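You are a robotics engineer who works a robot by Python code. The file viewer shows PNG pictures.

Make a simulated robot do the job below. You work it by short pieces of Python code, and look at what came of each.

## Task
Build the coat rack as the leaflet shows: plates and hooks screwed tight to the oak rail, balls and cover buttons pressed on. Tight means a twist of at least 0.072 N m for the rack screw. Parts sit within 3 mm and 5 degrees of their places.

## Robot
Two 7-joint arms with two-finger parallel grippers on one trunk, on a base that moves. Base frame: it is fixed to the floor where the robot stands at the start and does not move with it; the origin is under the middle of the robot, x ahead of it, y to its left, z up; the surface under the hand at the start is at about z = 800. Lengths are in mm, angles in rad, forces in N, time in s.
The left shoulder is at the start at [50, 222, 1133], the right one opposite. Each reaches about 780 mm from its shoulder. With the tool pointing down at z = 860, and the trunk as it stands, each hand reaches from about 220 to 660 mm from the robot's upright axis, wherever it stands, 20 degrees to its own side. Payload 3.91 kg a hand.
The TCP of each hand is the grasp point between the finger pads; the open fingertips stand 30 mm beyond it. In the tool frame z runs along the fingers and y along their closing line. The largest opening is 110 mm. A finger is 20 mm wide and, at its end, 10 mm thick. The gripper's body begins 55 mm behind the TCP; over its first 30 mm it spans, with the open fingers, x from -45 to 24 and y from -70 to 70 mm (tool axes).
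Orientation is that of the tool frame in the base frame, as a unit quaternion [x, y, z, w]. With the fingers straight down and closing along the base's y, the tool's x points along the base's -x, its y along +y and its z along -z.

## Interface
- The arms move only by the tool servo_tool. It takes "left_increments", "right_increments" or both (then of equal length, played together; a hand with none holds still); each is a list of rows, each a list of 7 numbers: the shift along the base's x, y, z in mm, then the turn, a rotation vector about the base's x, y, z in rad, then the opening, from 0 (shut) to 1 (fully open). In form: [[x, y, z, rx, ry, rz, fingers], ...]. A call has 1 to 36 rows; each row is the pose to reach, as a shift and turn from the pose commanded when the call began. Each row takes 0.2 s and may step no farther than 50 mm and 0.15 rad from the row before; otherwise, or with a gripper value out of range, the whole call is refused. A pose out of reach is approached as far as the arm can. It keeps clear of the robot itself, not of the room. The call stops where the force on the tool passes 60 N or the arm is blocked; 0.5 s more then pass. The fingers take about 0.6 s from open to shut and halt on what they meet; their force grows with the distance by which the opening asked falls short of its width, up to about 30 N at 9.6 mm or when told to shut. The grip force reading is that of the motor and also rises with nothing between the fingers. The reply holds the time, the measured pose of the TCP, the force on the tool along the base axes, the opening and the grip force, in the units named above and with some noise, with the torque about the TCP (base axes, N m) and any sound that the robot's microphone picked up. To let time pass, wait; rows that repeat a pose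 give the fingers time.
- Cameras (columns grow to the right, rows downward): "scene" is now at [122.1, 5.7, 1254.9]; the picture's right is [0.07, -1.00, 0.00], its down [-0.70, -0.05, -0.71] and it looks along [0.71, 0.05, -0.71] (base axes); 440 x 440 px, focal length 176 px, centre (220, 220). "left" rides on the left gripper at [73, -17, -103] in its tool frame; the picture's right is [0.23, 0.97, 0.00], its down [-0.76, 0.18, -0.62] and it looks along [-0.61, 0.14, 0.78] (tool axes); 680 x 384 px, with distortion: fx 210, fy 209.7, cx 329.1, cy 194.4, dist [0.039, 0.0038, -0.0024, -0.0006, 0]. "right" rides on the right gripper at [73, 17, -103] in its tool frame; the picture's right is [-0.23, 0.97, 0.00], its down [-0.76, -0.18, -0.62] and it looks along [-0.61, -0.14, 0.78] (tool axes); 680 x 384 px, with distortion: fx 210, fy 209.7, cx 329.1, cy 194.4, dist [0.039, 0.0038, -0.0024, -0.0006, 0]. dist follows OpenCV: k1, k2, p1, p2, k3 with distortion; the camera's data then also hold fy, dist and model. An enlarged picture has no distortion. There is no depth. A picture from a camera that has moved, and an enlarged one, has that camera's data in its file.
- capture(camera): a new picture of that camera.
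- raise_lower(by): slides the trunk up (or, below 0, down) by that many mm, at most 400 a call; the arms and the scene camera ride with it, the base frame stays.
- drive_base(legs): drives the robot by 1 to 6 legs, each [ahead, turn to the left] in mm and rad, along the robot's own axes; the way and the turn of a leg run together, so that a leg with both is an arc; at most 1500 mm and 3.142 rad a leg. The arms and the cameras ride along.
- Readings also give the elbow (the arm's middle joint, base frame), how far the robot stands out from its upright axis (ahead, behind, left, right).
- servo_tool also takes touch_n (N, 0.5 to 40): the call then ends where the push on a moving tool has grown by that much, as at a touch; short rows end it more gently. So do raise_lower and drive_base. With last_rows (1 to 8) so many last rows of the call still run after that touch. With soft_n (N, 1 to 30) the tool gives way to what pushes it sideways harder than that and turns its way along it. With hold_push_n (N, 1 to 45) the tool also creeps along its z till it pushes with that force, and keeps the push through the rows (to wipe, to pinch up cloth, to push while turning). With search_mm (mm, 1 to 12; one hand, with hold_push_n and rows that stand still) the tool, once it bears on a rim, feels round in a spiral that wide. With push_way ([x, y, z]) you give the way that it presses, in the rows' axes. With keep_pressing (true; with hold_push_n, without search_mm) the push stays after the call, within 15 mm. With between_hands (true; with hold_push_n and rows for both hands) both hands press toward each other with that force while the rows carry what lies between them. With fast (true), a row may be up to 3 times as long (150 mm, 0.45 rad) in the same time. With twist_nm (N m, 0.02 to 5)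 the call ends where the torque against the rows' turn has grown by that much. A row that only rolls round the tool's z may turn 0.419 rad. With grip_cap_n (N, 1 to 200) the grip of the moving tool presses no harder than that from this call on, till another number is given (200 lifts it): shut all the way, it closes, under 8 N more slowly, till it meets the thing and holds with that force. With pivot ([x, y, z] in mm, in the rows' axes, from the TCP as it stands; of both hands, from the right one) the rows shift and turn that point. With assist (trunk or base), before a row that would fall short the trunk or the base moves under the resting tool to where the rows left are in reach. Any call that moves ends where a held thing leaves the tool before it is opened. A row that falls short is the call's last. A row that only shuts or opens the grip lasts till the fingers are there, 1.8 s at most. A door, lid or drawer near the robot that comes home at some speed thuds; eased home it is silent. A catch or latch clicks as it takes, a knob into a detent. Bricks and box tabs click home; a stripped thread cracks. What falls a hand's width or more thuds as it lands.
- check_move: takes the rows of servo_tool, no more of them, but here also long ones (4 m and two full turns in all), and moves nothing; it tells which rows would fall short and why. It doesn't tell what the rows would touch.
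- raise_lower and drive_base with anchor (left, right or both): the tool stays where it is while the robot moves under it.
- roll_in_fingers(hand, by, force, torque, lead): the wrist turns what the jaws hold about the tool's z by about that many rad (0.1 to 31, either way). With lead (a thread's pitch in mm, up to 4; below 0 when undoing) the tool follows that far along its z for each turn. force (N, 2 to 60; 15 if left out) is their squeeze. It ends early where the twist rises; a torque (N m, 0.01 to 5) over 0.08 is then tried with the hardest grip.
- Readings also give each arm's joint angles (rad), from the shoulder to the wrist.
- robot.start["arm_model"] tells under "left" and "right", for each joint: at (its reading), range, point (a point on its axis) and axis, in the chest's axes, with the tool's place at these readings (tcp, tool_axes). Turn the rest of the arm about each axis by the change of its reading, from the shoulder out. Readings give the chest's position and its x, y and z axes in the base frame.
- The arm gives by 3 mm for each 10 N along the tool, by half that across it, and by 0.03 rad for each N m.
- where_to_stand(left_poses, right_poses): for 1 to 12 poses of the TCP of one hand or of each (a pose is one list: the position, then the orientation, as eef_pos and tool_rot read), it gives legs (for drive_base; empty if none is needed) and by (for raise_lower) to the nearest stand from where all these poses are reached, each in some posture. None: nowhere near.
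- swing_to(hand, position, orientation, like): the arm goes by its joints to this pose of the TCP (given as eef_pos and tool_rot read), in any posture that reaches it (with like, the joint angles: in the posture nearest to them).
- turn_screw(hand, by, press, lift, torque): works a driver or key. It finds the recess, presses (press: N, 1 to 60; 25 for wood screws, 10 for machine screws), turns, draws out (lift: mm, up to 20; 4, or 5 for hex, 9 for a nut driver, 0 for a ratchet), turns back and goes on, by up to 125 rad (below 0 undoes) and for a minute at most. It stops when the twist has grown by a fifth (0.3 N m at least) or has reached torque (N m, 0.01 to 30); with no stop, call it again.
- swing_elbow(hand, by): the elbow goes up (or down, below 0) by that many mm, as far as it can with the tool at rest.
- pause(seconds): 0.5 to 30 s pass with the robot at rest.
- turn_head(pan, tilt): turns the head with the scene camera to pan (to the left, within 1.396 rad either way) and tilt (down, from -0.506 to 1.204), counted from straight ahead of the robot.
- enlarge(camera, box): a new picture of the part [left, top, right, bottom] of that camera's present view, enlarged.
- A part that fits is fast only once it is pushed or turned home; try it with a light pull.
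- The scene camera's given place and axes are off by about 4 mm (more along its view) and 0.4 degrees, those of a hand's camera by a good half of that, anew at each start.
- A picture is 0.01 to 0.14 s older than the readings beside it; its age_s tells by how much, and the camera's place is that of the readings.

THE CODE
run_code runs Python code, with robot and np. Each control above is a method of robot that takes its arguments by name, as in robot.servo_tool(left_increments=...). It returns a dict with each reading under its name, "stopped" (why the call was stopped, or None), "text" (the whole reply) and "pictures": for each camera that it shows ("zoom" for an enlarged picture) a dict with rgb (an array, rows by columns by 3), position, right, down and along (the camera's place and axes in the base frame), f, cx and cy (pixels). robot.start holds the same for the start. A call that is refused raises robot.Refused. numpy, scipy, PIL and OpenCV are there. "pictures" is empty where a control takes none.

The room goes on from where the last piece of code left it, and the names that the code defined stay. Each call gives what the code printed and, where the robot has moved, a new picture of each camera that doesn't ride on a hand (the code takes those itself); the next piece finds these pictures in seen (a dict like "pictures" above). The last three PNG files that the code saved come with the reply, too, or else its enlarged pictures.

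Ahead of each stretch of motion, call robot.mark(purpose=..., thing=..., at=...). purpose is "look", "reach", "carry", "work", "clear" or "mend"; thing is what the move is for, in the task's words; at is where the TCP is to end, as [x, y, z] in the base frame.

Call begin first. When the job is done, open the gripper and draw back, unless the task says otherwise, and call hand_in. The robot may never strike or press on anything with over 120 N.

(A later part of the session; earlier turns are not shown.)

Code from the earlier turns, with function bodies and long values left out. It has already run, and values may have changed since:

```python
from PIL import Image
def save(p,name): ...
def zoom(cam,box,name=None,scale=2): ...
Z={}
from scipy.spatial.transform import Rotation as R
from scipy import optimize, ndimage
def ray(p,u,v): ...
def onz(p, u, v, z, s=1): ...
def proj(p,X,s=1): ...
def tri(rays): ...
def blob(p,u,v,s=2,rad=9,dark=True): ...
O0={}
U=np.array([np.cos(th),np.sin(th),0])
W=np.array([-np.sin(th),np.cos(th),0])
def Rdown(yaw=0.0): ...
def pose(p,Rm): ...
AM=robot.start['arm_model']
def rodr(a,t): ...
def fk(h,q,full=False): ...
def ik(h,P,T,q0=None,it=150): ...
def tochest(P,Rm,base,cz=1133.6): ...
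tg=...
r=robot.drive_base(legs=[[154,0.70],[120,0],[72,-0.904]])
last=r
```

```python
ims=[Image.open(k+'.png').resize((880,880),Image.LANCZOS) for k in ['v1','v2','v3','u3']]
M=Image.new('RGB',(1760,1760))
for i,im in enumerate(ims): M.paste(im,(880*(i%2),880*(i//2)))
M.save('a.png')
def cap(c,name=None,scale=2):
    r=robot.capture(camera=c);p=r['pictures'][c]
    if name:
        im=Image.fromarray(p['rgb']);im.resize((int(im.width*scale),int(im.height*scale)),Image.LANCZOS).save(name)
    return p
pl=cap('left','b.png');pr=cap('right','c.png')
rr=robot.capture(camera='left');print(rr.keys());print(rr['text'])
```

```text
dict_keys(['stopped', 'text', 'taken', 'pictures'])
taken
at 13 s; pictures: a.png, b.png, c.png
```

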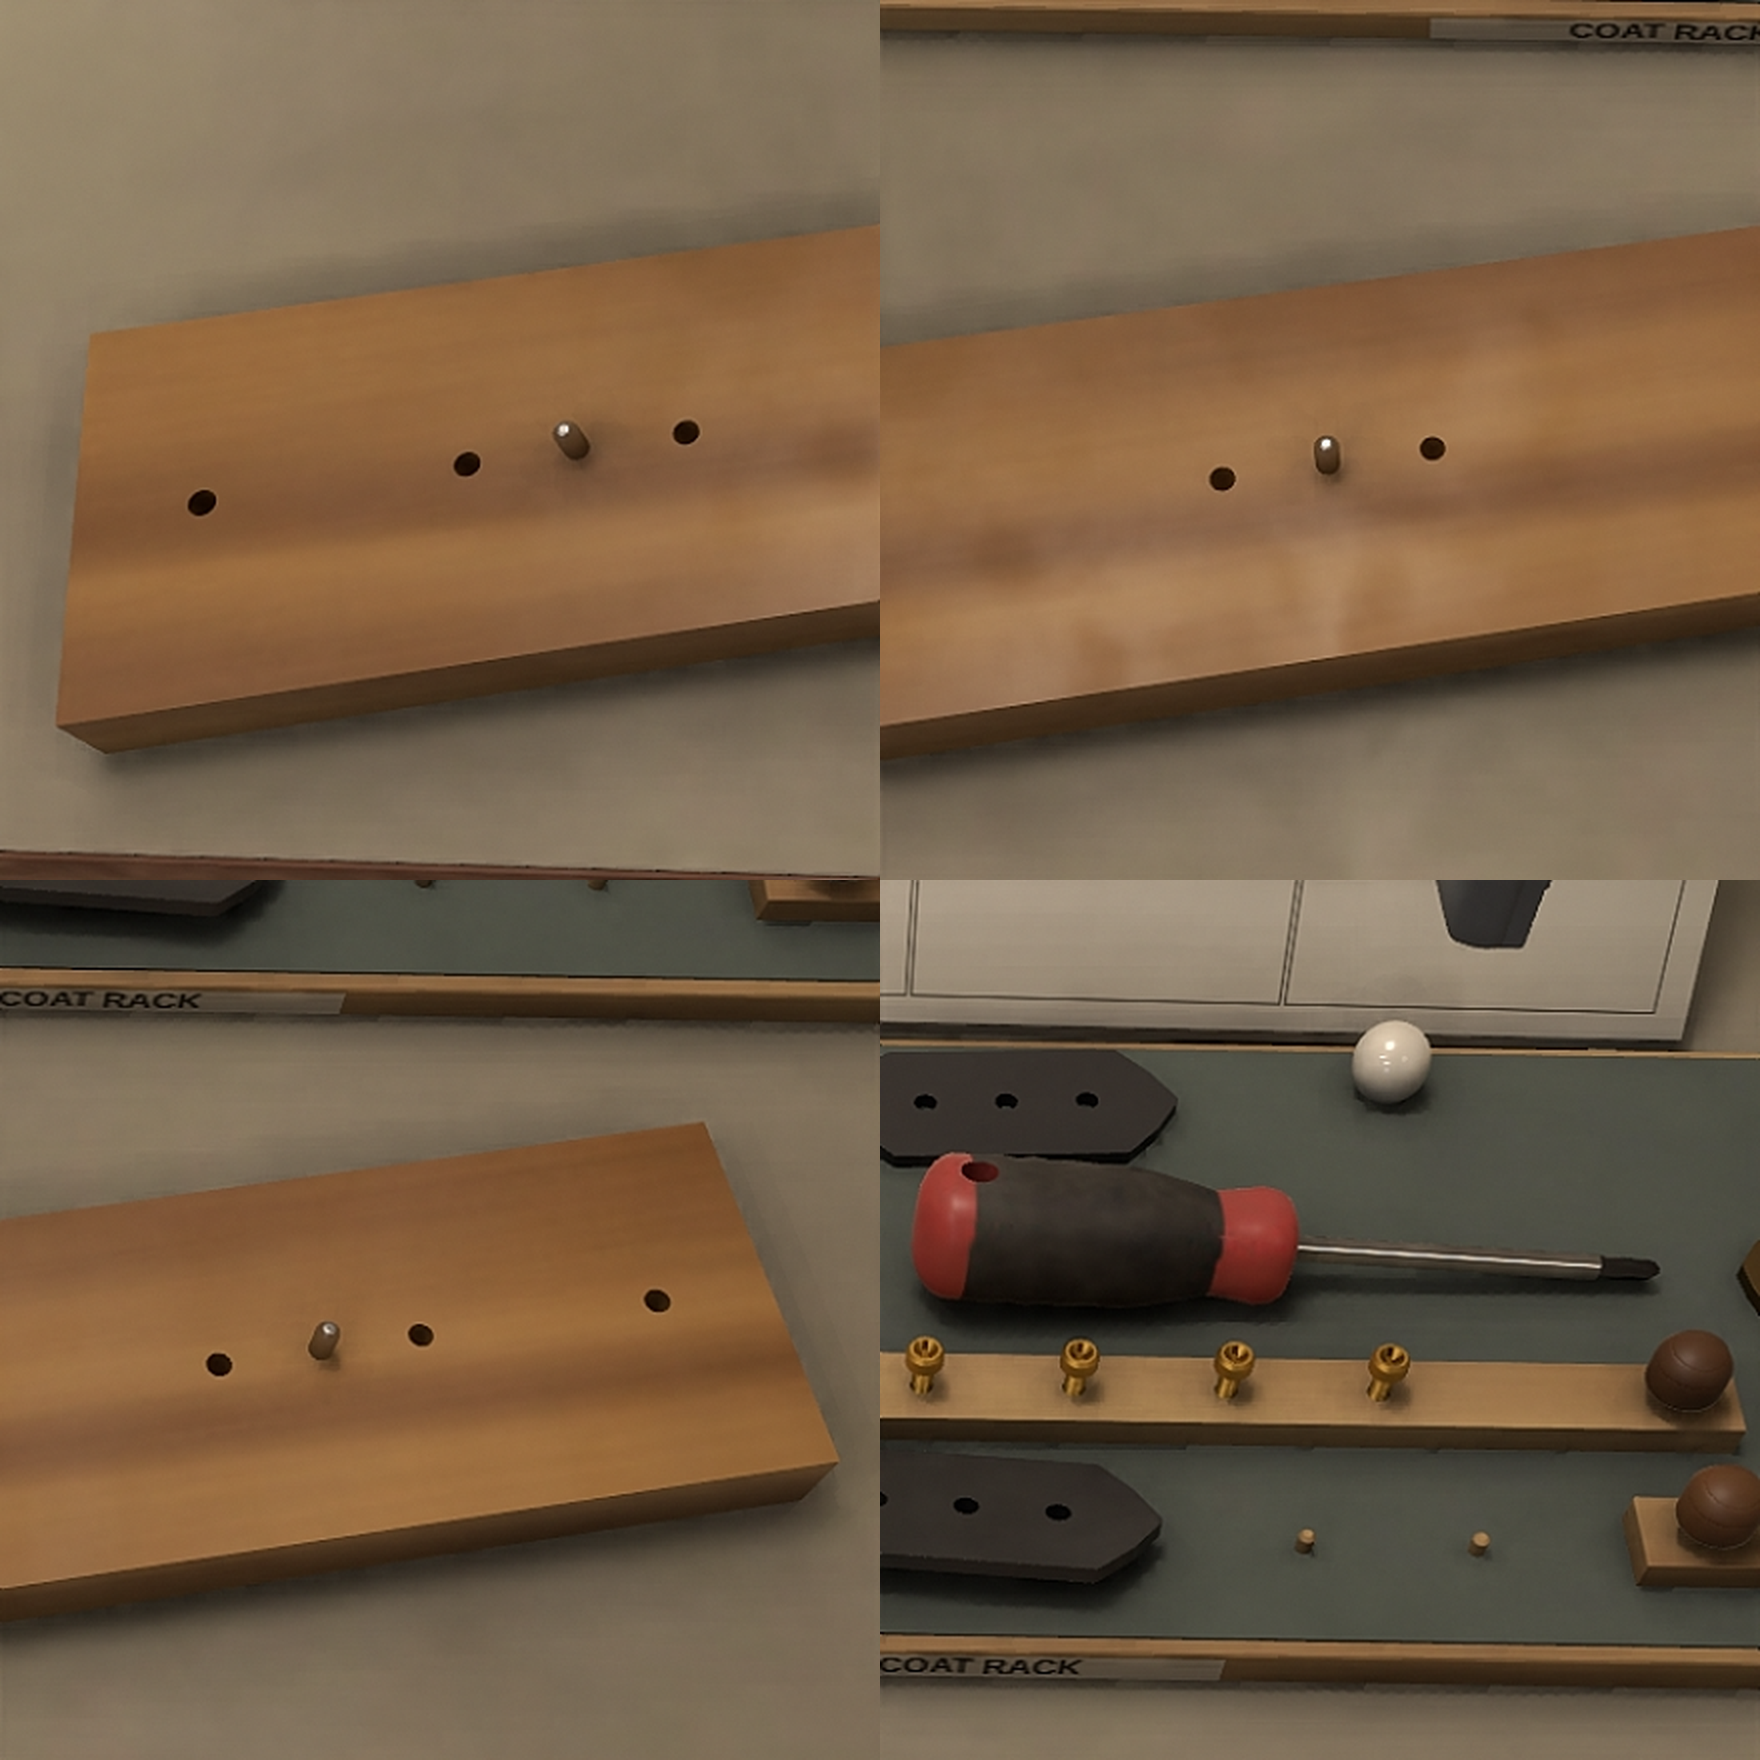

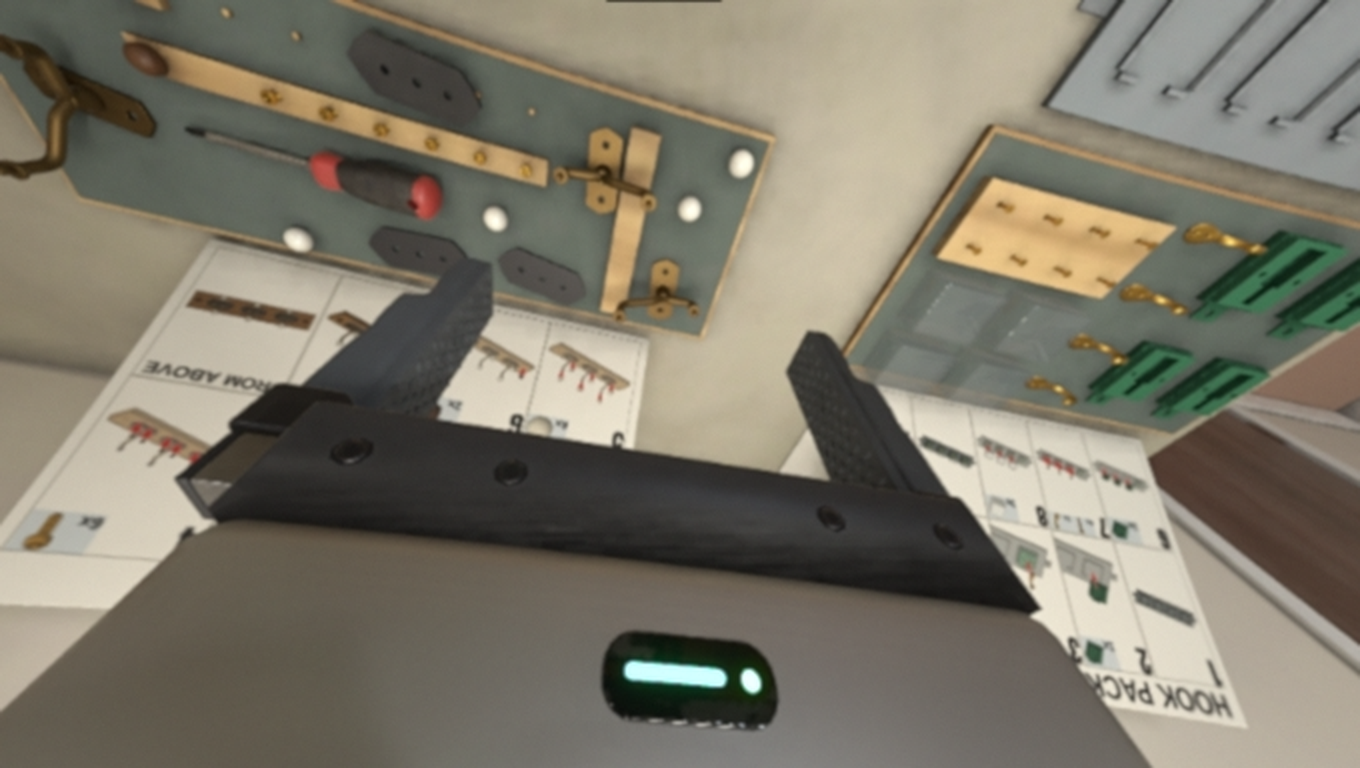

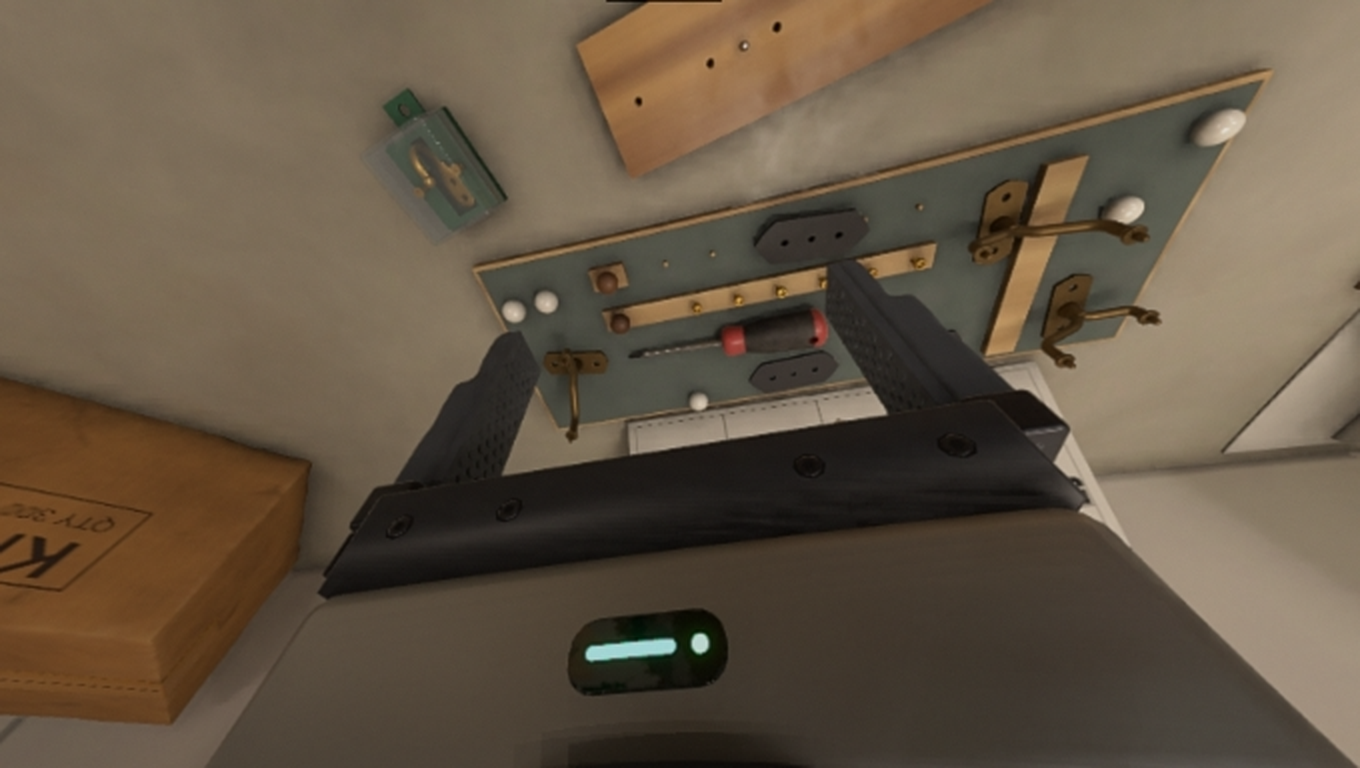

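```python
# observation store: (view id, camera, picture geometry, point name, uv, sigma px)
OBS=[]
def geo(p): return {k:v for k,v in p.items() if k!='rgb'}
def add(view,cam,p,name,uv,sig=0.5): OBS.append((view,cam,geo(p),name,np.array(uv,float),sig))
for k,l in O0.items():
    for n,uv in l:
        cam={'r':'scene','L':'left','R':'right'}[n[0]]
        add(cam+'0',cam,Z[n],k,uv)
# scene, start
for n,k,u,v in [('p1a','t2',82,201),('p1c','t2',144,217),('p1b','t2',207,235),('p2c','t2',525,264),('p2b','t2',597,274),('p3a','t2',286,495),('p3c','t2',362,511),('p3b','t2',441,527),('h1n','t1',572,512),('h3a','t3',480,476)]:
    add('scene0','scene',Z[k],n,blob(Z[k],u,v,2,8),0.7)
for n,u,v in [('p3a',458,691),('p3c',407,672),('p3b',355,652)]:
    add('left0','left',Z['L2'],n,blob(Z['L2'],u,v,2,6),0.7)
# scene, now
for n,k,u,v,s in [('E0','v1',201,503,2),('A1','v1',466,464,2),('A2','v1',686,432,2),('B1','v2',342,478,2),('B2','v2',552,448,2),('C1','v3',219,484,2),('C2','v3',421,455,2),('E1','v3',657,420,2)]:
    add('scene1','scene',Z[k],n,blob(Z[k],u,v,s,12))
for n,k,u,v in [('p1a','u2',170,267),('p1c','u2',268,283),('p1b','u2',367,298),('p2a','u2',717,277),('p2c','u2',818,276),('p2b','u2',918,274),('p3a','u2',653,774),('p3c','u2',767,782),('p3b','u2',883,790),('h1n','u1',820,831),('h2n','u1',494,464),('h3a','u4',510,521)]:
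    add('scene1','scene',Z[k],n,blob(Z[k],u,v,2.5,11),0.7)
# hand-read points: balls, tips, corners
for n,l in {'b1':[('t1',164,463),('u1',196,866)],'b2':[('t1',339,397),('u1',408,686)],'b3':[('t2',241,310),('u2',474,441)],'b4':[('t3',159,281),('u3',511*1.25,182*1.25)],
  'h1T':[('t1',424,217),('u1',521,461)],'h1S':[('t1',693,339),('u1',960,566)],'h2S':[('t1',351,122),('u1',281,214)],'h3S':[('t3',584,411),('u4',740,477)],'h3T':[('t3',663,186),('u4',794,90)],
  'trayFL':[('t1',55,527),('u1',63,1001)],'trayFR':[('t3',797,808),('u4',1048,1016)],'tip':[('t3',351,458),('u4',346,517)],
  's1':[('t2',100,350),('u2',329,579)],'s2':[('t2',229,371),('u2',522,582)],'s3':[('t2',362,392),('u2',716,585)],'s4':[('t2',496,412),('u2',910,588)],'s5':[('t2',632,434),('u3',356*1.25,473*1.25)],'s6':[('t2',772,456),('u3',511*1.25,476*1.25)]}.items():
    for k,u,v in l:
        s=2 if k[0]=='t' else 2.5
        add('scene0' if k[0]=='t' else 'scene1','scene',Z[k],n,(u/s,v/s),1.0)
def rough():
    P={}
    for n in set(o[3] for o in OBS):
        rs=[ray(o[2],*o[4]) for o in OBS if o[3]==n]
        if len(rs)>=2:P[n]=tri(rs)
    return P
P0=rough()
for n in sorted(P0):print(n,*P0[n])
```

```text
A1 [594.89 252.03 818.42] [4.02, 5.31, 1.23, 2.5]
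A2 [593.09 208.84 819.47] [3.71, 4.65, 1.12, 1.89]
B1 [589.97 134.33 821.31] [2.97, 3.46, 0.98, 0.85]
B2 [587.25  91.93 824.44] [2.35, 2.71, 0.37]
C1 [585.75  18.43 824.05] [1.87, 1.74, 0.68]
C2 [582.36 -23.09 825.33] [0.77, 0.87, 1.62]
E0 [597.03 303.8  817.19] [4.38, 6.09, 1.39, 3.17]
E1 [581.7  -72.68 825.91] [1.64, 2.66, 2.22, 1.79]
b1 [768.34 270.14 820.29] [1.04, 1.04]
b2 [805.33 229.41 820.2 ] [1.25, 1.25]
b3 [817.18  52.38 823.39] [1.56, 1.56]
b4 [ 844.75 -129.63  823.87] [1.43, 1.43]
h1S [774.27 120.71 862.22] [1.32, 1.32]
h1T [786.09 191.78 888.21] [1.16, 1.16]
h1n [757.61 154.58 817.05] [1.25, 1.25]
h2S [893.65 239.64 859.11] [1.5, 1.5]
h3S [ 722.96 -215.32  864.77] [1.18, 1.18]
h3T [ 787.11 -240.95  891.42] [1.75, 1.75]
h3a [ 759.23 -207.13  819.7 ] [1.41, 1.41]
p1a [884.5  105.41 817.26] [1.56, 1.56]
p1b [867.01  65.91 817.77] [1.61, 1.61]
p1c [875.49  85.65 817.71] [1.53, 1.53]
p2b [851.06 -49.48 818.91] [1.6, 1.6]
p2c [854.74 -28.47 818.83] [1.56, 1.56]
p3a [727.31  34.24 824.27] [1.85, 1.27, 1.01]
p3b [715.49  -6.27 824.86] [1.63, 0.64, 1.02]
p3c [721.24  14.02 824.68] [1.76, 0.94, 1.01]
s1 [776.14  87.99 834.63] [1.44, 1.44]
s2 [768.55  52.25 834.64] [1.54, 1.54]
s3 [761.2   16.23 834.51] [1.49, 1.49]
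s4 [752.96 -19.38 835.39] [1.45, 1.45]
s5 [744.82 -54.92 835.88] [1.62, 1.62]
s6 [737.42 -90.65 835.76] [1.5, 1.5]
tip [ 765.5  -174.35  820.1 ] [1.81, 1.81]
trayFL [749.48 297.75 810.61] [0.66, 0.66]
trayFR [ 629.6  -257.17  818.84] [0.05, 0.05]
at 13 s; pictures: none, as the robot has not moved
```

```python
from PIL import ImageDraw
RAW={}
def look(cam,X,zf=6,raw=None):
    raw=raw or RAW[cam]
    u,v=proj(raw,X);H,Wd=raw['rgb'].shape[:2]
    w,h=Wd/zf,H/zf
    l=int(round(min(max(u-w/2,0),Wd-w)));t=int(round(min(max(v-h/2,0),H-h)))
    return zoom(cam,[l,t,min(l+round(w),Wd),min(t+round(h),H)])
def crop(p,uv,half=40,out=200,marks=()):
    u,v=uv;im=Image.fromarray(np.asarray(p['rgb']).astype(np.uint8))
    im=im.transform((out,out),Image.EXTENT,(u-half,v-half,u+half,v+half),Image.BICUBIC)
    d=ImageDraw.Draw(im);s=out/(2*half)
    for m,col in marks:
        x,y=(m[0]-u+half)*s,(m[1]-v+half)*s
        d.line([x-5,y,x+5,y],fill=col);d.line([x,y-5,x,y+5],fill=col)
    return im
def sheet(items,name,cols=6):
    w,h=items[0][0].size;rows=(len(items)+cols-1)//cols
    M=Image.new('RGB',(w*min(cols,len(items)),h*rows))
    for i,(im,t) in enumerate(items):
        ImageDraw.Draw(im).text((3,3),t,fill=(255,255,0));M.paste(im,(w*(i%cols),h*(i//cols)))
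    M.save(name)
RAW['left']=pl;RAW['right']=pr
cand=[];items=[]
for cam,names in [('left',['p1a','p1c','p1b','p2c','p2b','p3a','p3c','p3b','h1n','h3a']),('right',['p2c','p2b','p3a','p3c','p3b','h1n','h3a','C1','C2','E1'])]:
    for n in names:
        X=P0[n][0];p=look(cam,X);uv0=proj(p,X)
        uv=blob(p,*uv0,1,26)
        uv=blob(p,*uv,1,16)
        cand.append((cam,p,n,uv));items.append((crop(p,uv0,60,220,[(uv0,'red'),(uv,'lime')]),cam+n))
sheet(items,'a.png',5)
```

```text
at 13 s; pictures: a.png
```

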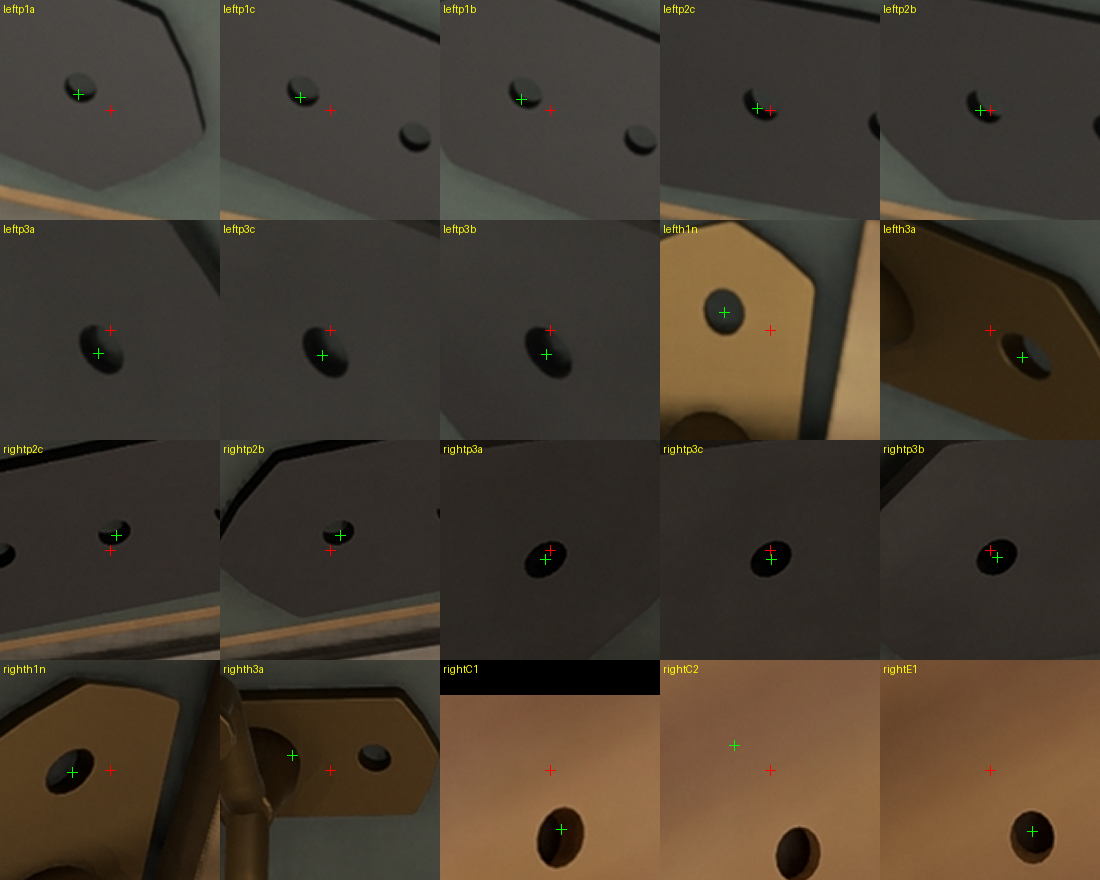

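```python
man=[(80,87),(303,91),(525,93),(761,104),(984,106),(101,349),(325,352),(548,352),(724,312),(1026,356),(114,532),(338,533),(545,559),(771,559),(997,557),(70,771),(374,757),(560,837),(798,854),(1032,837)]
for i,((cam,p,n,uv),m) in enumerate(zip(cand,man)):
    uv0=proj(p,P0[n][0]);x=m[0]+.5-220*(i%5);y=m[1]+.5-220*(i//5)
    add(cam+'1',cam,p,n,uv0+(np.array([x,y])-110)*120/220,0.8)
CAL={c:np.zeros(6) for c in ['scene','left','right']}
def corr(p,c6,v6=None):
    # camera with mount correction c6 (shift, turn in its own axes) and view correction v6
    M=np.array([p['right'],p['down'],p['along']],float).T
    u_,_,vt=np.linalg.svd(M);M=u_@vt
    d=np.array(c6)+(0 if v6 is None else np.array(v6))
    q=dict(p);q['position']=np.array(p['position'])+M@d[:3];M2=M@R.from_rotvec(d[3:]).as_matrix()
    q['right'],q['down'],q['along']=M2.T
    return q
def BA(groups=(),extra=None,init=None,vs=(0.4,0.001),verbose=True):
    P0=rough();names=sorted(P0);views=sorted(set(o[0] for o in OBS));cams=['scene','left','right']
    ob=[o for o in OBS if o[3] in P0]
    x0=np.r_[np.concatenate([CAL[c] for c in cams]),np.zeros(6*len(views)),np.concatenate([P0[n][0] for n in names])]
    no=18+6*len(views)
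    Ms=[]
    for o in ob:
        M=np.array([o[2]['right'],o[2]['down'],o[2]['along']],float).T;u_,_,vt=np.linalg.svd(M);Ms.append(u_@vt)
    Ms=np.array(Ms);pos=np.array([o[2]['position'] for o in ob]);ci=np.array([cams.index(o[1]) for o in ob]);vi=np.array([views.index(o[0]) for o in ob]);pi=np.array([names.index(o[3]) for o in ob])
    nxy=[];ff=[]
    for o in ob:
        _,d=ray(o[2],*o[4]);M=np.array([o[2]['right'],o[2]['down'],o[2]['along']],float).T;c=np.linalg.solve(M,d);nxy.append(c[:2]/c[2]);ff.append(o[2]['f']/o[5])
    nxy=np.array(nxy);ff=np.array(ff)
    def res(x,parts=False):
        C=x[:18].reshape(3,6);V=x[18:no].reshape(-1,6);X=x[no:].reshape(-1,3)
        d=C[ci]+V[vi]
        c=np.einsum('nji,nj->ni',Ms,X[pi]-pos)-d[:,:3]
        c=R.from_rotvec(d[:,3:]).inv().apply(c)
        e=(c[:,:2]/c[:,2:]-nxy)*ff[:,None]
        pr=[C[0]/np.array([3,3,5,.005,.005,.005]),C[1]/np.array([2,2,3,.003,.003,.003]),C[2]/np.array([2,2,3,.003,.003,.003]),(V/np.array([vs[0]]*3+[vs[1]]*3)).ravel()]
        D=dict(zip(names,X));g=[]
        for grp in groups:
            zs=np.array([D[n][2] for n in grp if n in D]);g.append((zs-zs.mean())/0.05)
        if extra:g.append(np.array(extra(D)))
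        if parts:return e,D,C,V
        return np.concatenate([e.ravel()]+pr+g)
    s=optimize.least_squares(res,x0,x_scale='jac',loss='soft_l1',f_scale=2.5)
    e,D,C,V=res(s.x,True)
    cov=np.linalg.pinv(s.jac.T@s.jac);sd=np.sqrt(np.diag(cov))
    for i,c in enumerate(cams):
        CAL[c]=C[i].copy()
        if verbose:print(c,C[i][:3],C[i][3:]*1000,'sd',sd[6*i:6*i+3],sd[6*i+3:6*i+6]*1000)
    if verbose:
        print('rms',np.sqrt((e**2).mean()),'worst',[(ob[i][0],ob[i][3],e[i].round(1)) for i in np.argsort(-np.abs(e).max(1))[:5]])
    return D,dict(zip(views,V)),dict(zip(names,sd[no:].reshape(-1,3)))
GR=[['E0','A1','A2','B1','B2','C1','C2','E1'],['p1a','p1c','p1b','p2a','p2c','p2b'],['h1n','h2n','h3a'],['b1','b2','b3','b4'],['s1','s2','s3','s4','s5','s6'],['trayFL','trayFR'],['h1S','h2S','h3S'],['h1T','h3T']]
D,VV,SD=BA(GR)
for v in VV:print(v,VV[v][:3],VV[v][3:]*1000)
for n in D:print(n,D[n],SD[n])
```

```text
scene [-0.54  2.75 13.77] [ 3.44  4.98 -1.49] sd [1.6  1.41 1.98] [1.88 1.56 1.44]
left [ 1.86 -0.09 -1.4 ] [ 3.45 -0.99  4.  ] sd [1.58 1.36 1.93] [2.2  1.65 1.69]
right [-3.28  0.23 -7.23] [ 0.17 -5.21 -0.29] sd [1.43 1.33 1.83] [2.06 1.63 1.4 ]
rms 0.33770250394232626 worst [('scene0', 'trayFR', array([-1.3,  2.8])), ('scene1', 'trayFR', array([ 0.9, -2.2])), ('scene0', 'h3T', array([ 0.5, -0.7])), ('scene0', 'trayFL', array([-0.5, -0.7])), ('scene0', 'tip', array([ 0.6, -0.7]))]
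left0 [-0.02  0.    0.11] [0.14 0.03 0.29]
left1 [ 0.09 -0.   -0.14] [ 0.2  -0.14  0.11]
right0 [-0.29  0.16  0.01] [-0.43 -0.5  -0.16]
right1 [ 0.17 -0.15 -0.1 ] [0.45 0.01 0.13]
scene0 [0.03 0.17 0.12] [0.2  0.02 0.16]
scene1 [-0.04 -0.12 -0.06] [-0.06  0.17 -0.22]
A1 [591.89 247.02 820.59] [1.48 1.72 1.63]
A2 [590.84 205.16 820.59] [1.45 1.66 1.63]
B1 [589.02 132.36 820.59] [1.41 1.56 1.63]
B2 [587.99  90.48 820.59] [1.39 1.51 1.63]
C1 [586.22  17.62 820.59] [1.35 1.44 1.63]
C2 [585.18 -24.19 820.59] [1.33 1.41 1.63]
E0 [593.14 296.86 820.59] [1.52 1.81 1.63]
E1 [583.92 -74.04 820.59] [1.32 1.37 1.63]
b1 [761.53 261.81 820.75] [1.9  1.82 2.03]
b2 [797.67 222.31 820.75] [1.94 1.76 2.03]
b3 [813.91  50.09 820.75] [1.89 1.56 2.03]
b4 [ 842.6  -129.21  820.75] [1.93 1.53 2.03]
h1S [769.92 117.25 859.89] [1.81 1.59 1.94]
h1T [779.34 186.32 886.49] [1.94 1.68 1.97]
h1n [753.16 150.03 816.11] [1.48 1.6  1.79]
h2S [881.55 231.82 859.89] [2.1  1.81 1.94]
h3S [ 723.75 -214.03  859.89] [1.67 1.51 1.93]
h3T [ 787.17 -239.5   886.49] [1.85 1.59 1.97]
h3a [ 758.98 -205.76  816.11] [1.39 1.41 1.79]
p1a [878.1  101.87 816.03] [1.59 1.59 1.89]
p1b [861.91  63.24 816.03] [1.55 1.55 1.89]
p1c [870.03  82.58 816.03] [1.57 1.57 1.89]
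p2b [848.28 -50.2  816.03] [1.5  1.47 1.89]
p2c [851.63 -29.47 816.03] [1.51 1.48 1.89]
p3a [726.87  32.98 820.36] [1.41 1.47 1.76]
p3b [714.91  -7.1  821.26] [1.39 1.44 1.75]
p3c [720.91  12.95 820.8 ] [1.4  1.45 1.75]
s1 [773.13  85.14 831.93] [1.67 1.57 1.85]
s2 [765.88  50.13 831.93] [1.65 1.53 1.85]
s3 [758.68  14.84 831.93] [1.63 1.5  1.85]
s4 [751.63 -20.29 831.93] [1.61 1.48 1.85]
s5 [744.29 -55.44 831.93] [1.59 1.47 1.85]
s6 [737.   -90.61 831.93] [1.58 1.46 1.85]
tip [ 765.19 -173.51  816.47] [2.04 1.61 2.21]
trayFL [741.22 287.65 813.28] [1.97 1.91 2.03]
trayFR [ 632.47 -256.18  813.29] [1.66 1.59 2.03]
at 13 s; pictures: none, as the robot has not moved
```

```python
def big(p,name,scale=2):
    im=Image.fromarray(np.asarray(p['rgb']).astype(np.uint8));im=im.resize((int(im.width*scale),int(im.height*scale)),Image.LANCZOS)
    a=np.asarray(im).astype(float);a=255*(a/255)**0.7
    Image.fromarray(a.astype(np.uint8)).save(name)
Z['p3L']=look('left',D['p3c'],4);big(Z['p3L'],'a.png')
Z['p3R']=look('right',D['p3c'],6);big(Z['p3R'],'b.png')
Z['p2R']=look('right',[825,-30,820],4);big(Z['p2R'],'c.png')
```

```text
at 13 s; pictures: a.png, b.png, c.png
```

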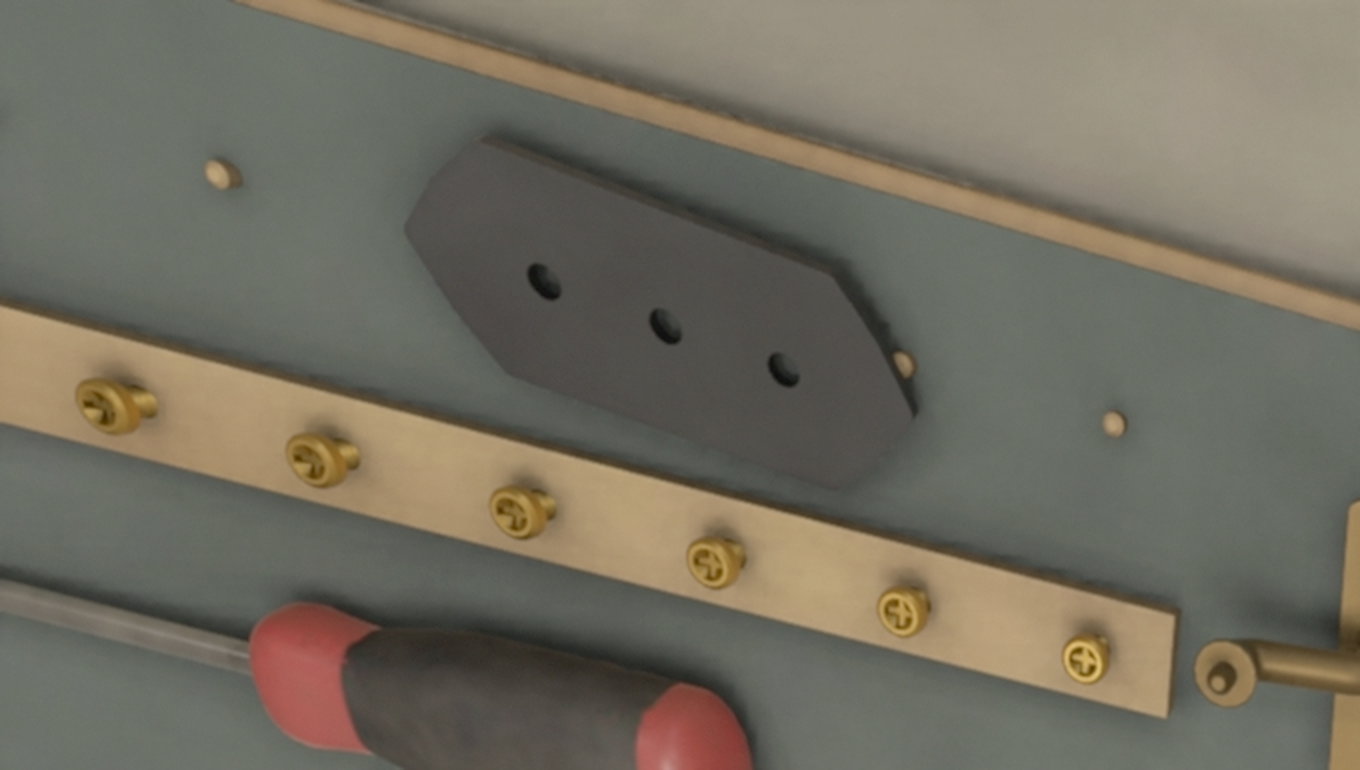

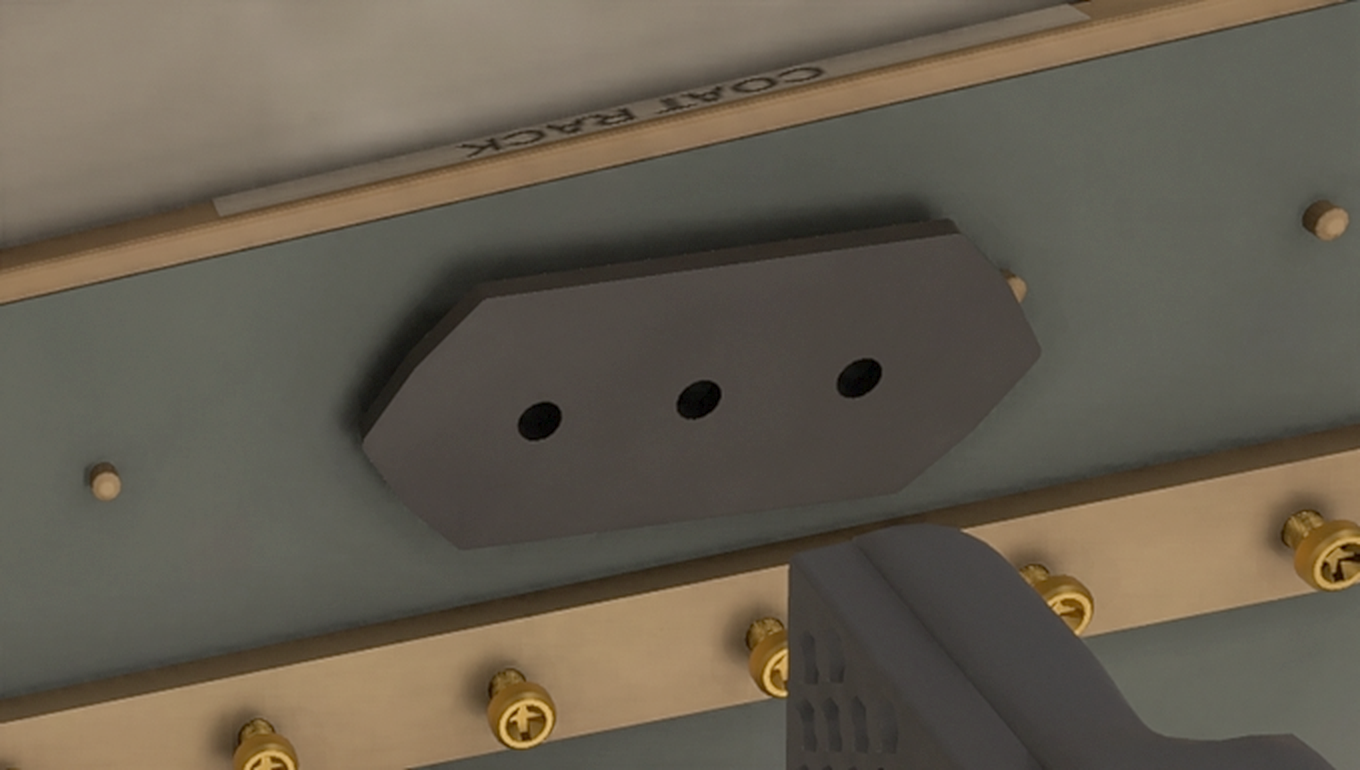

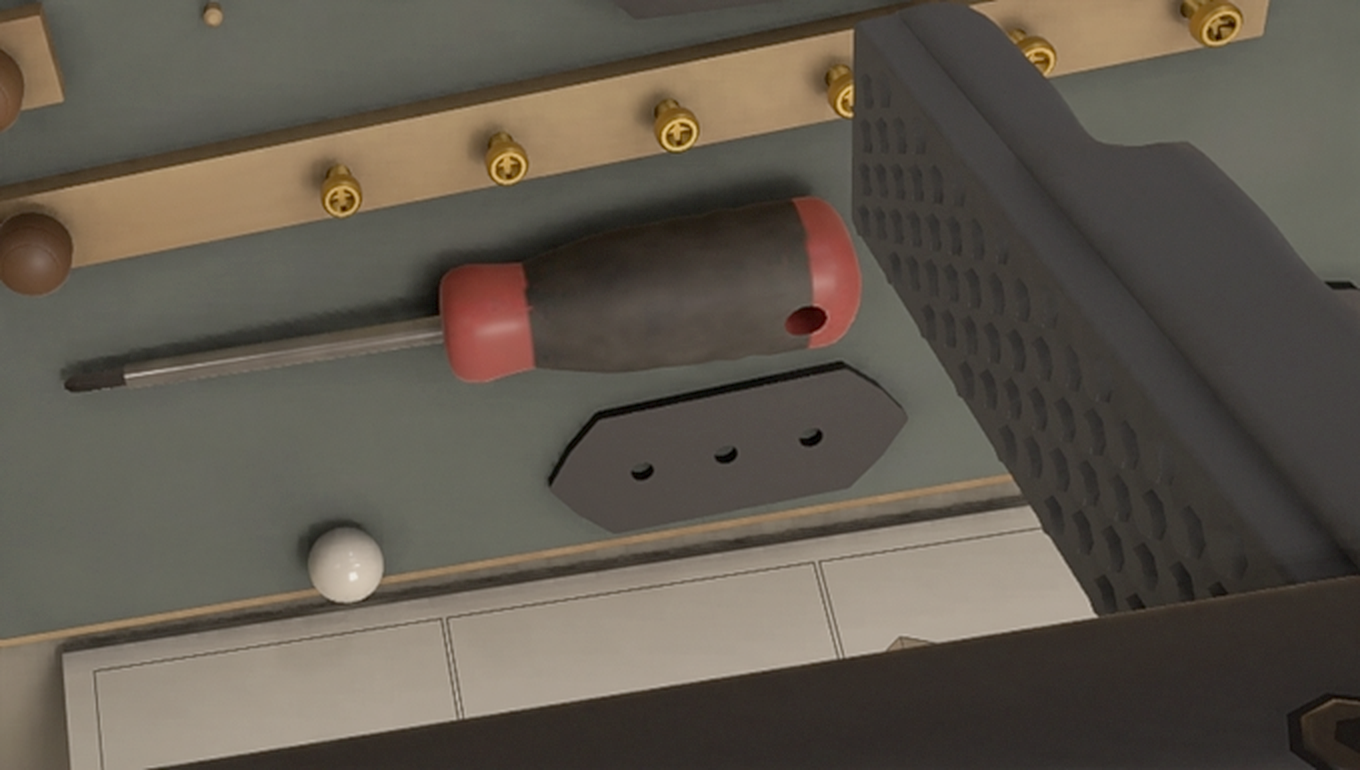

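```python
def C(k,cam,view=None):
    p=Z[k] if isinstance(k,str) else k
    return corr(p,CAL[cam],VV.get(view) if view else None)
def T3(*obs):
    return tri([ray(p,u/s,v/s) for p,u,v,s in obs])
L=C('p3L','left','left1');Rr=C('p3R','right','right1');Sc=C('u2','scene','scene1');R2=C('p2R','right','right1');S3=C('u3','scene','scene1')
pts={'tipR':[(405,230),(362,442),(1012,805)],'frontR':[(483,141),(484,299),(931,862)],'frontL':[(832,276),(959,234),(598,838)],'tipL':[(914,417),(1041,351),(526,767)],'backL':[(841,489),(897,493),(614,708)],'backR':[(507,373),(461,549),(930,731)]}
PL3={}
for n,(a,b,c) in pts.items():
    X,e=T3((L,*a,2),(Rr,*b,2),(Sc,*c,2.5));PL3[n]=X;print(n,X,e,round(X@U,1),round(X@W,1))
A=np.array(list(PL3.values()));c3=A.mean(0);_,_,vt=np.linalg.svd(A-c3);n3=vt[2]*np.sign(vt[2][2]);print('centre',c3,'normal',n3,np.degrees(np.arccos(n3[2])),'long',vt[0])
print('length',np.linalg.norm(PL3['tipR']-PL3['tipL']),'width',np.linalg.norm(PL3['frontR']-PL3['backR']),np.linalg.norm(PL3['frontL']-PL3['backL']))
for n,a,c in [('strip FL',(1175,613),(250,663)),('strip BL',(1166,717),(254,585)),('peg1',(1114,424),(323,804))]:
    X,e=T3((L,*a,2),(Sc,*c,2.5));print(n,X,e,round(X@U,1),round(X@W,1))
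for n,a,c in [('p2 fR',(598,418),(970,342)),('p2 fL',(845,368),(680,347)),('p2 bR',(614,533),(955,212)),('p2 bL',(851,487),(668,214)),('p2 tipR',(549,485),(1031,275)),('p2 tipL',(908,417),(604,283))]:
    X,e=T3((R2,*a,2),(Sc,*c,2.5));print(n,X,e,round(X@U,1),round(X@W,1))
for n,a,c in [('tip',(64,384),(779,389)),('bit start',(126,377),(720,387)),('neck',(441,328),(418,366))]:
    X,e=T3((R2,*a,2),(S3,*c,2));print(n,X,e,round(X@U,1),round(X@W,1))
for n,uv in [('h front',(700,215)),('h back',(700,366)),('butt',(861,275)),('h front2',(800,197)),('h back2',(820,347))]:
    X=onz(R2,*uv,829,2);print(n,X,round(X@U,1),round(X@W,1))
```

```text
tipR [708.11 -29.74 820.58] [0.24, 0.13, 0.21] 699.4 114.5
frontR [695.11 -10.12 823.99] [0.62, 0.17, 0.5] 682.7 131.0
frontL [711.85  46.75 823.56] [0.11, 0.1, 0.13] 687.6 190.1
tipL [733.5   55.6  819.28] [0.11, 0.12, 0.2] 707.0 203.2
backL [747.14  36.39 815.36] [0.92, 0.3, 0.69] 724.2 187.1
backR [729.77 -20.87 817.37] [0.14, 0.15, 0.27] 718.8 127.6
centre [720.91  13.   820.02] normal [ 0.2  -0.04  0.98] 11.526981269483754 long [ 0.29  0.96 -0.02]
length 89.05464208519446 width 36.88722768729971 37.67753584394974
strip FL [765.25 101.96 821.21] [0.25, 0.25] 728.7 255.0
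strip BL [785.15  97.9  820.34] [0.16, 0.16] 749.0 255.1
peg1 [733.45  93.35 817.07] [0.09, 0.09] 699.3 240.1
p2 fR [828.56 -55.96 814.88] [0.23, 0.23] 822.7 113.2
p2 fL [837.74   2.89 815.35] [0.15, 0.15] 819.8 172.7
p2 bR [864.58 -62.16 816.51] [0.05, 0.05] 859.2 114.5
p2 bL [874.2   -2.66 816.86] [0.03, 0.03] 856.6 174.7
p2 tipR [843.25 -72.97 816.19] [0.53, 0.53] 840.5 99.5
p2 tipL [858.58  14.4  815.49] [0.29, 0.29] 837.8 188.2
tip [ 762.65 -171.71  819.2 ] [0.33, 0.33] 781.6 -13.5
bit start [ 766.25 -157.27  819.45] [0.27, 0.27] 782.2 1.4
neck [778.98 -82.33 827.21] [0.32, 0.32] 779.5 77.4
h front [773.6  -20.66 829.  ] 761.7 136.6
h back [812.76 -29.99 829.  ] 802.0 135.4
butt [803.3    8.84 829.  ] 784.8 171.6
h front2 [778.13   0.26 829.  ] 761.9 158.0
h back2 [818.88  -3.33 829.  ] 802.5 162.8
at 13 s; pictures: none, as the robot has not moved
```

```python
import time
LOG=[]
ST={}
def upd(r):
    global last
    if 'left_eef_pos' in r: last=r
    return r
def meas(h): return np.array(last[h+'_eef_pos'],float),R.from_quat(last[h+'_tool_rot'])
CMD={h:meas(h) for h in ['left','right']}
GRIP={'left':1.0,'right':1.0}
def mkrows(h,wps,v=42,w=0.13,blend=30,start=None,n=None,ease=True):
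    """wps: list of (P,R or None,opening mm or None). Rows relative to start (default: commanded pose)."""
    P0_,R0=start or CMD[h]
    Ps=[P0_];Rs=[R0];Gs=[GRIP[h]]
    for P,Rm,g in wps:
        Ps.append(np.array(P,float));Rs.append(Rs[-1] if Rm is None else Rm);Gs.append(Gs[-1] if g is None else g/110)
    # dense path with unwrapped rotation vectors about R0
    def rv(Rm,prev):
        x=(Rm*R0.inv()).as_rotvec();a=np.linalg.norm(x)
        if a>1e-6:
            y=x-2*np.pi*x/a
            if np.linalg.norm(y-prev)<np.linalg.norm(x-prev):return y
        return x
    K=[np.r_[0,0,0,0,0,0,Gs[0]]]
    for P,Rm,g in zip(Ps[1:],Rs[1:],Gs[1:]):K.append(np.r_[P-P0_,rv(Rm,K[-1][3:6]),g])
    K=np.array(K);dense=[K[0]]
    for i in range(1,len(K)):
        if i<len(K)-1 and blend>0:
            l0=np.linalg.norm(K[i,:3]-K[i-1,:3]);l1=np.linalg.norm(K[i+1,:3]-K[i,:3])
            f0=min(0.5 if i>1 else 0.6,blend/max(l0,1e-6));f1=min(0.5 if i<len(K)-2 else 0.6,blend/max(l1,1e-6))
            a=K[i]+f0*(K[i-1]-K[i]);b=K[i]+f1*(K[i+1]-K[i])
            for t in np.linspace(0,1,12):dense.append((1-t)**2*a+2*t*(1-t)*K[i]+t*t*b)
        else:dense.append(K[i])
    dense=np.array(dense);dd=np.diff(dense,axis=0)
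    c=np.maximum.reduce([np.linalg.norm(dd[:,:3],axis=1)/v,np.linalg.norm(dd[:,3:6],axis=1)/w,np.abs(dd[:,6])/0.35,np.full(len(dd),1e-6)])
    s=np.r_[0,np.cumsum(c)];S=s[-1]
    ramp=2 if ease and S>1.2 else 0
    N=n or max(1,int(np.ceil(S+ramp*0.75)))
    wt=np.ones(N)
    if ramp and N>=3:
        wt[0]=0.55;wt[-1]=0.35
        if N>=5: wt[-2]=0.75
    ss=np.cumsum(wt)/wt.sum()*S
    return np.array([np.interp(ss,s,dense[:,j]) for j in range(7)]).T
def brief(r,hs):
    for h in hs:
        P,Rm=meas(h);cp,cr=CMD[h]
        print(h,'pos',P,'err',P-cp,'rot err mrad',((Rm*cr.inv()).as_rotvec()*1000).round(1),'F',np.array(r[h+'_wrist_force']),'T',np.array(r[h+'_wrist_torque']),'w',r[h+'_gripper_width'],'gf',r[h+'_gripper_force'],'q',np.array(r[h+'_joint angles']))
    std=('clock','left_','right_','trunk travel','robot x','stands out','chest','head pan','stops so far')
    ex=[l for l in r['text'].split('\n') if not l.startswith(std)]
    print('t',r['clock'],'chest z',r['chest position'][2],' | '.join(ex))
def play(rows,quiet=False,**kw):
    """rows: dict hand->array"""
    args={h+'_increments':[[float(x) for x in np.r_[row[:6],np.clip(row[6],0,1)]] for row in rw] for h,rw in rows.items()}
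    r=upd(robot.servo_tool(**args,**kw))
    for h,rw in rows.items():
        e=rw[-1];GRIP[h]=float(e[6])
        if r['stopped'] or any(k in kw for k in ['hold_push_n','soft_n','pivot']):CMD[h]=meas(h)
        else:CMD[h]=(CMD[h][0]+e[:3],R.from_rotvec(e[3:6])*CMD[h][1])
        LOG.append((r['clock'],h,CMD[h],meas(h),r['stopped']))
    for c,p in r['pictures'].items():RAW[c]=p
    if not quiet:brief(r,rows.keys())
    return r
def check(rows):
    args={h+'_increments':[[float(x) for x in np.r_[row[:6],np.clip(row[6],0,1)]] for row in rw] for h,rw in rows.items()}
    return robot.check_move(**args)
def plan(left=None,right=None,**k):
    w={h:x for h,x in [('left',left),('right',right)] if x}
    rows={h:mkrows(h,x,**k) for h,x in w.items()}
    n=max(len(x) for x in rows.values())
    k2=dict(k);k2.pop('n',None)
    return {h:mkrows(h,x,n=n,**k2) for h,x in w.items()}
def yawd(deg): return Rdown(np.radians(deg))
MAT=812.0
d=D['p1a']-D['p1b'];yaw1=90-np.degrees(np.arctan2(d[0],d[1]));print(yaw1)
tgt=np.r_[D['p1c'][:2],MAT+30+35]
rows=plan(left=[([850,100,985],yawd(yaw1-8),60),(tgt,yawd(yaw1),52)],blend=50)
print(len(rows['left']));print(check(rows)['text'])
```

```text
67.26561271159454
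14
every row is in reach
at 13 s; pictures: scene
```

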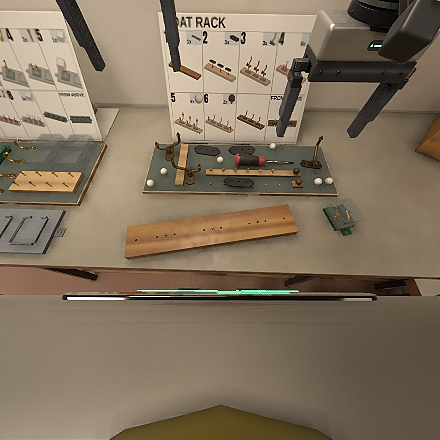

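```python
robot.mark(purpose="reach",thing="first plate",at=[float(x) for x in tgt])
r=play(rows)
print(r['pictures'].keys())
RAW['left']=cap('left','a.png')
Z['g1']=look('left',D['p1c'],3);big(Z['g1'],'b.png')
```

```text
left pos [870.7  82.8 878.2] err [0.67 0.22 1.2 ] rot err mrad [ 1.1 -1.7 -1.9] F [-0.1 -1.  -0.4] T [ 0.01  0.01 -0.01] w 52.0 gf 0.0 q [ 1.52  0.06 -1.75  0.81 -1.49  1.41 -1.03]
t 16.5 chest z 1133.4 left joints allow a turn about the tool's z of: [1.92, -4.014]
dict_keys([])
at 16 s; pictures: scene, a.png, b.png
```

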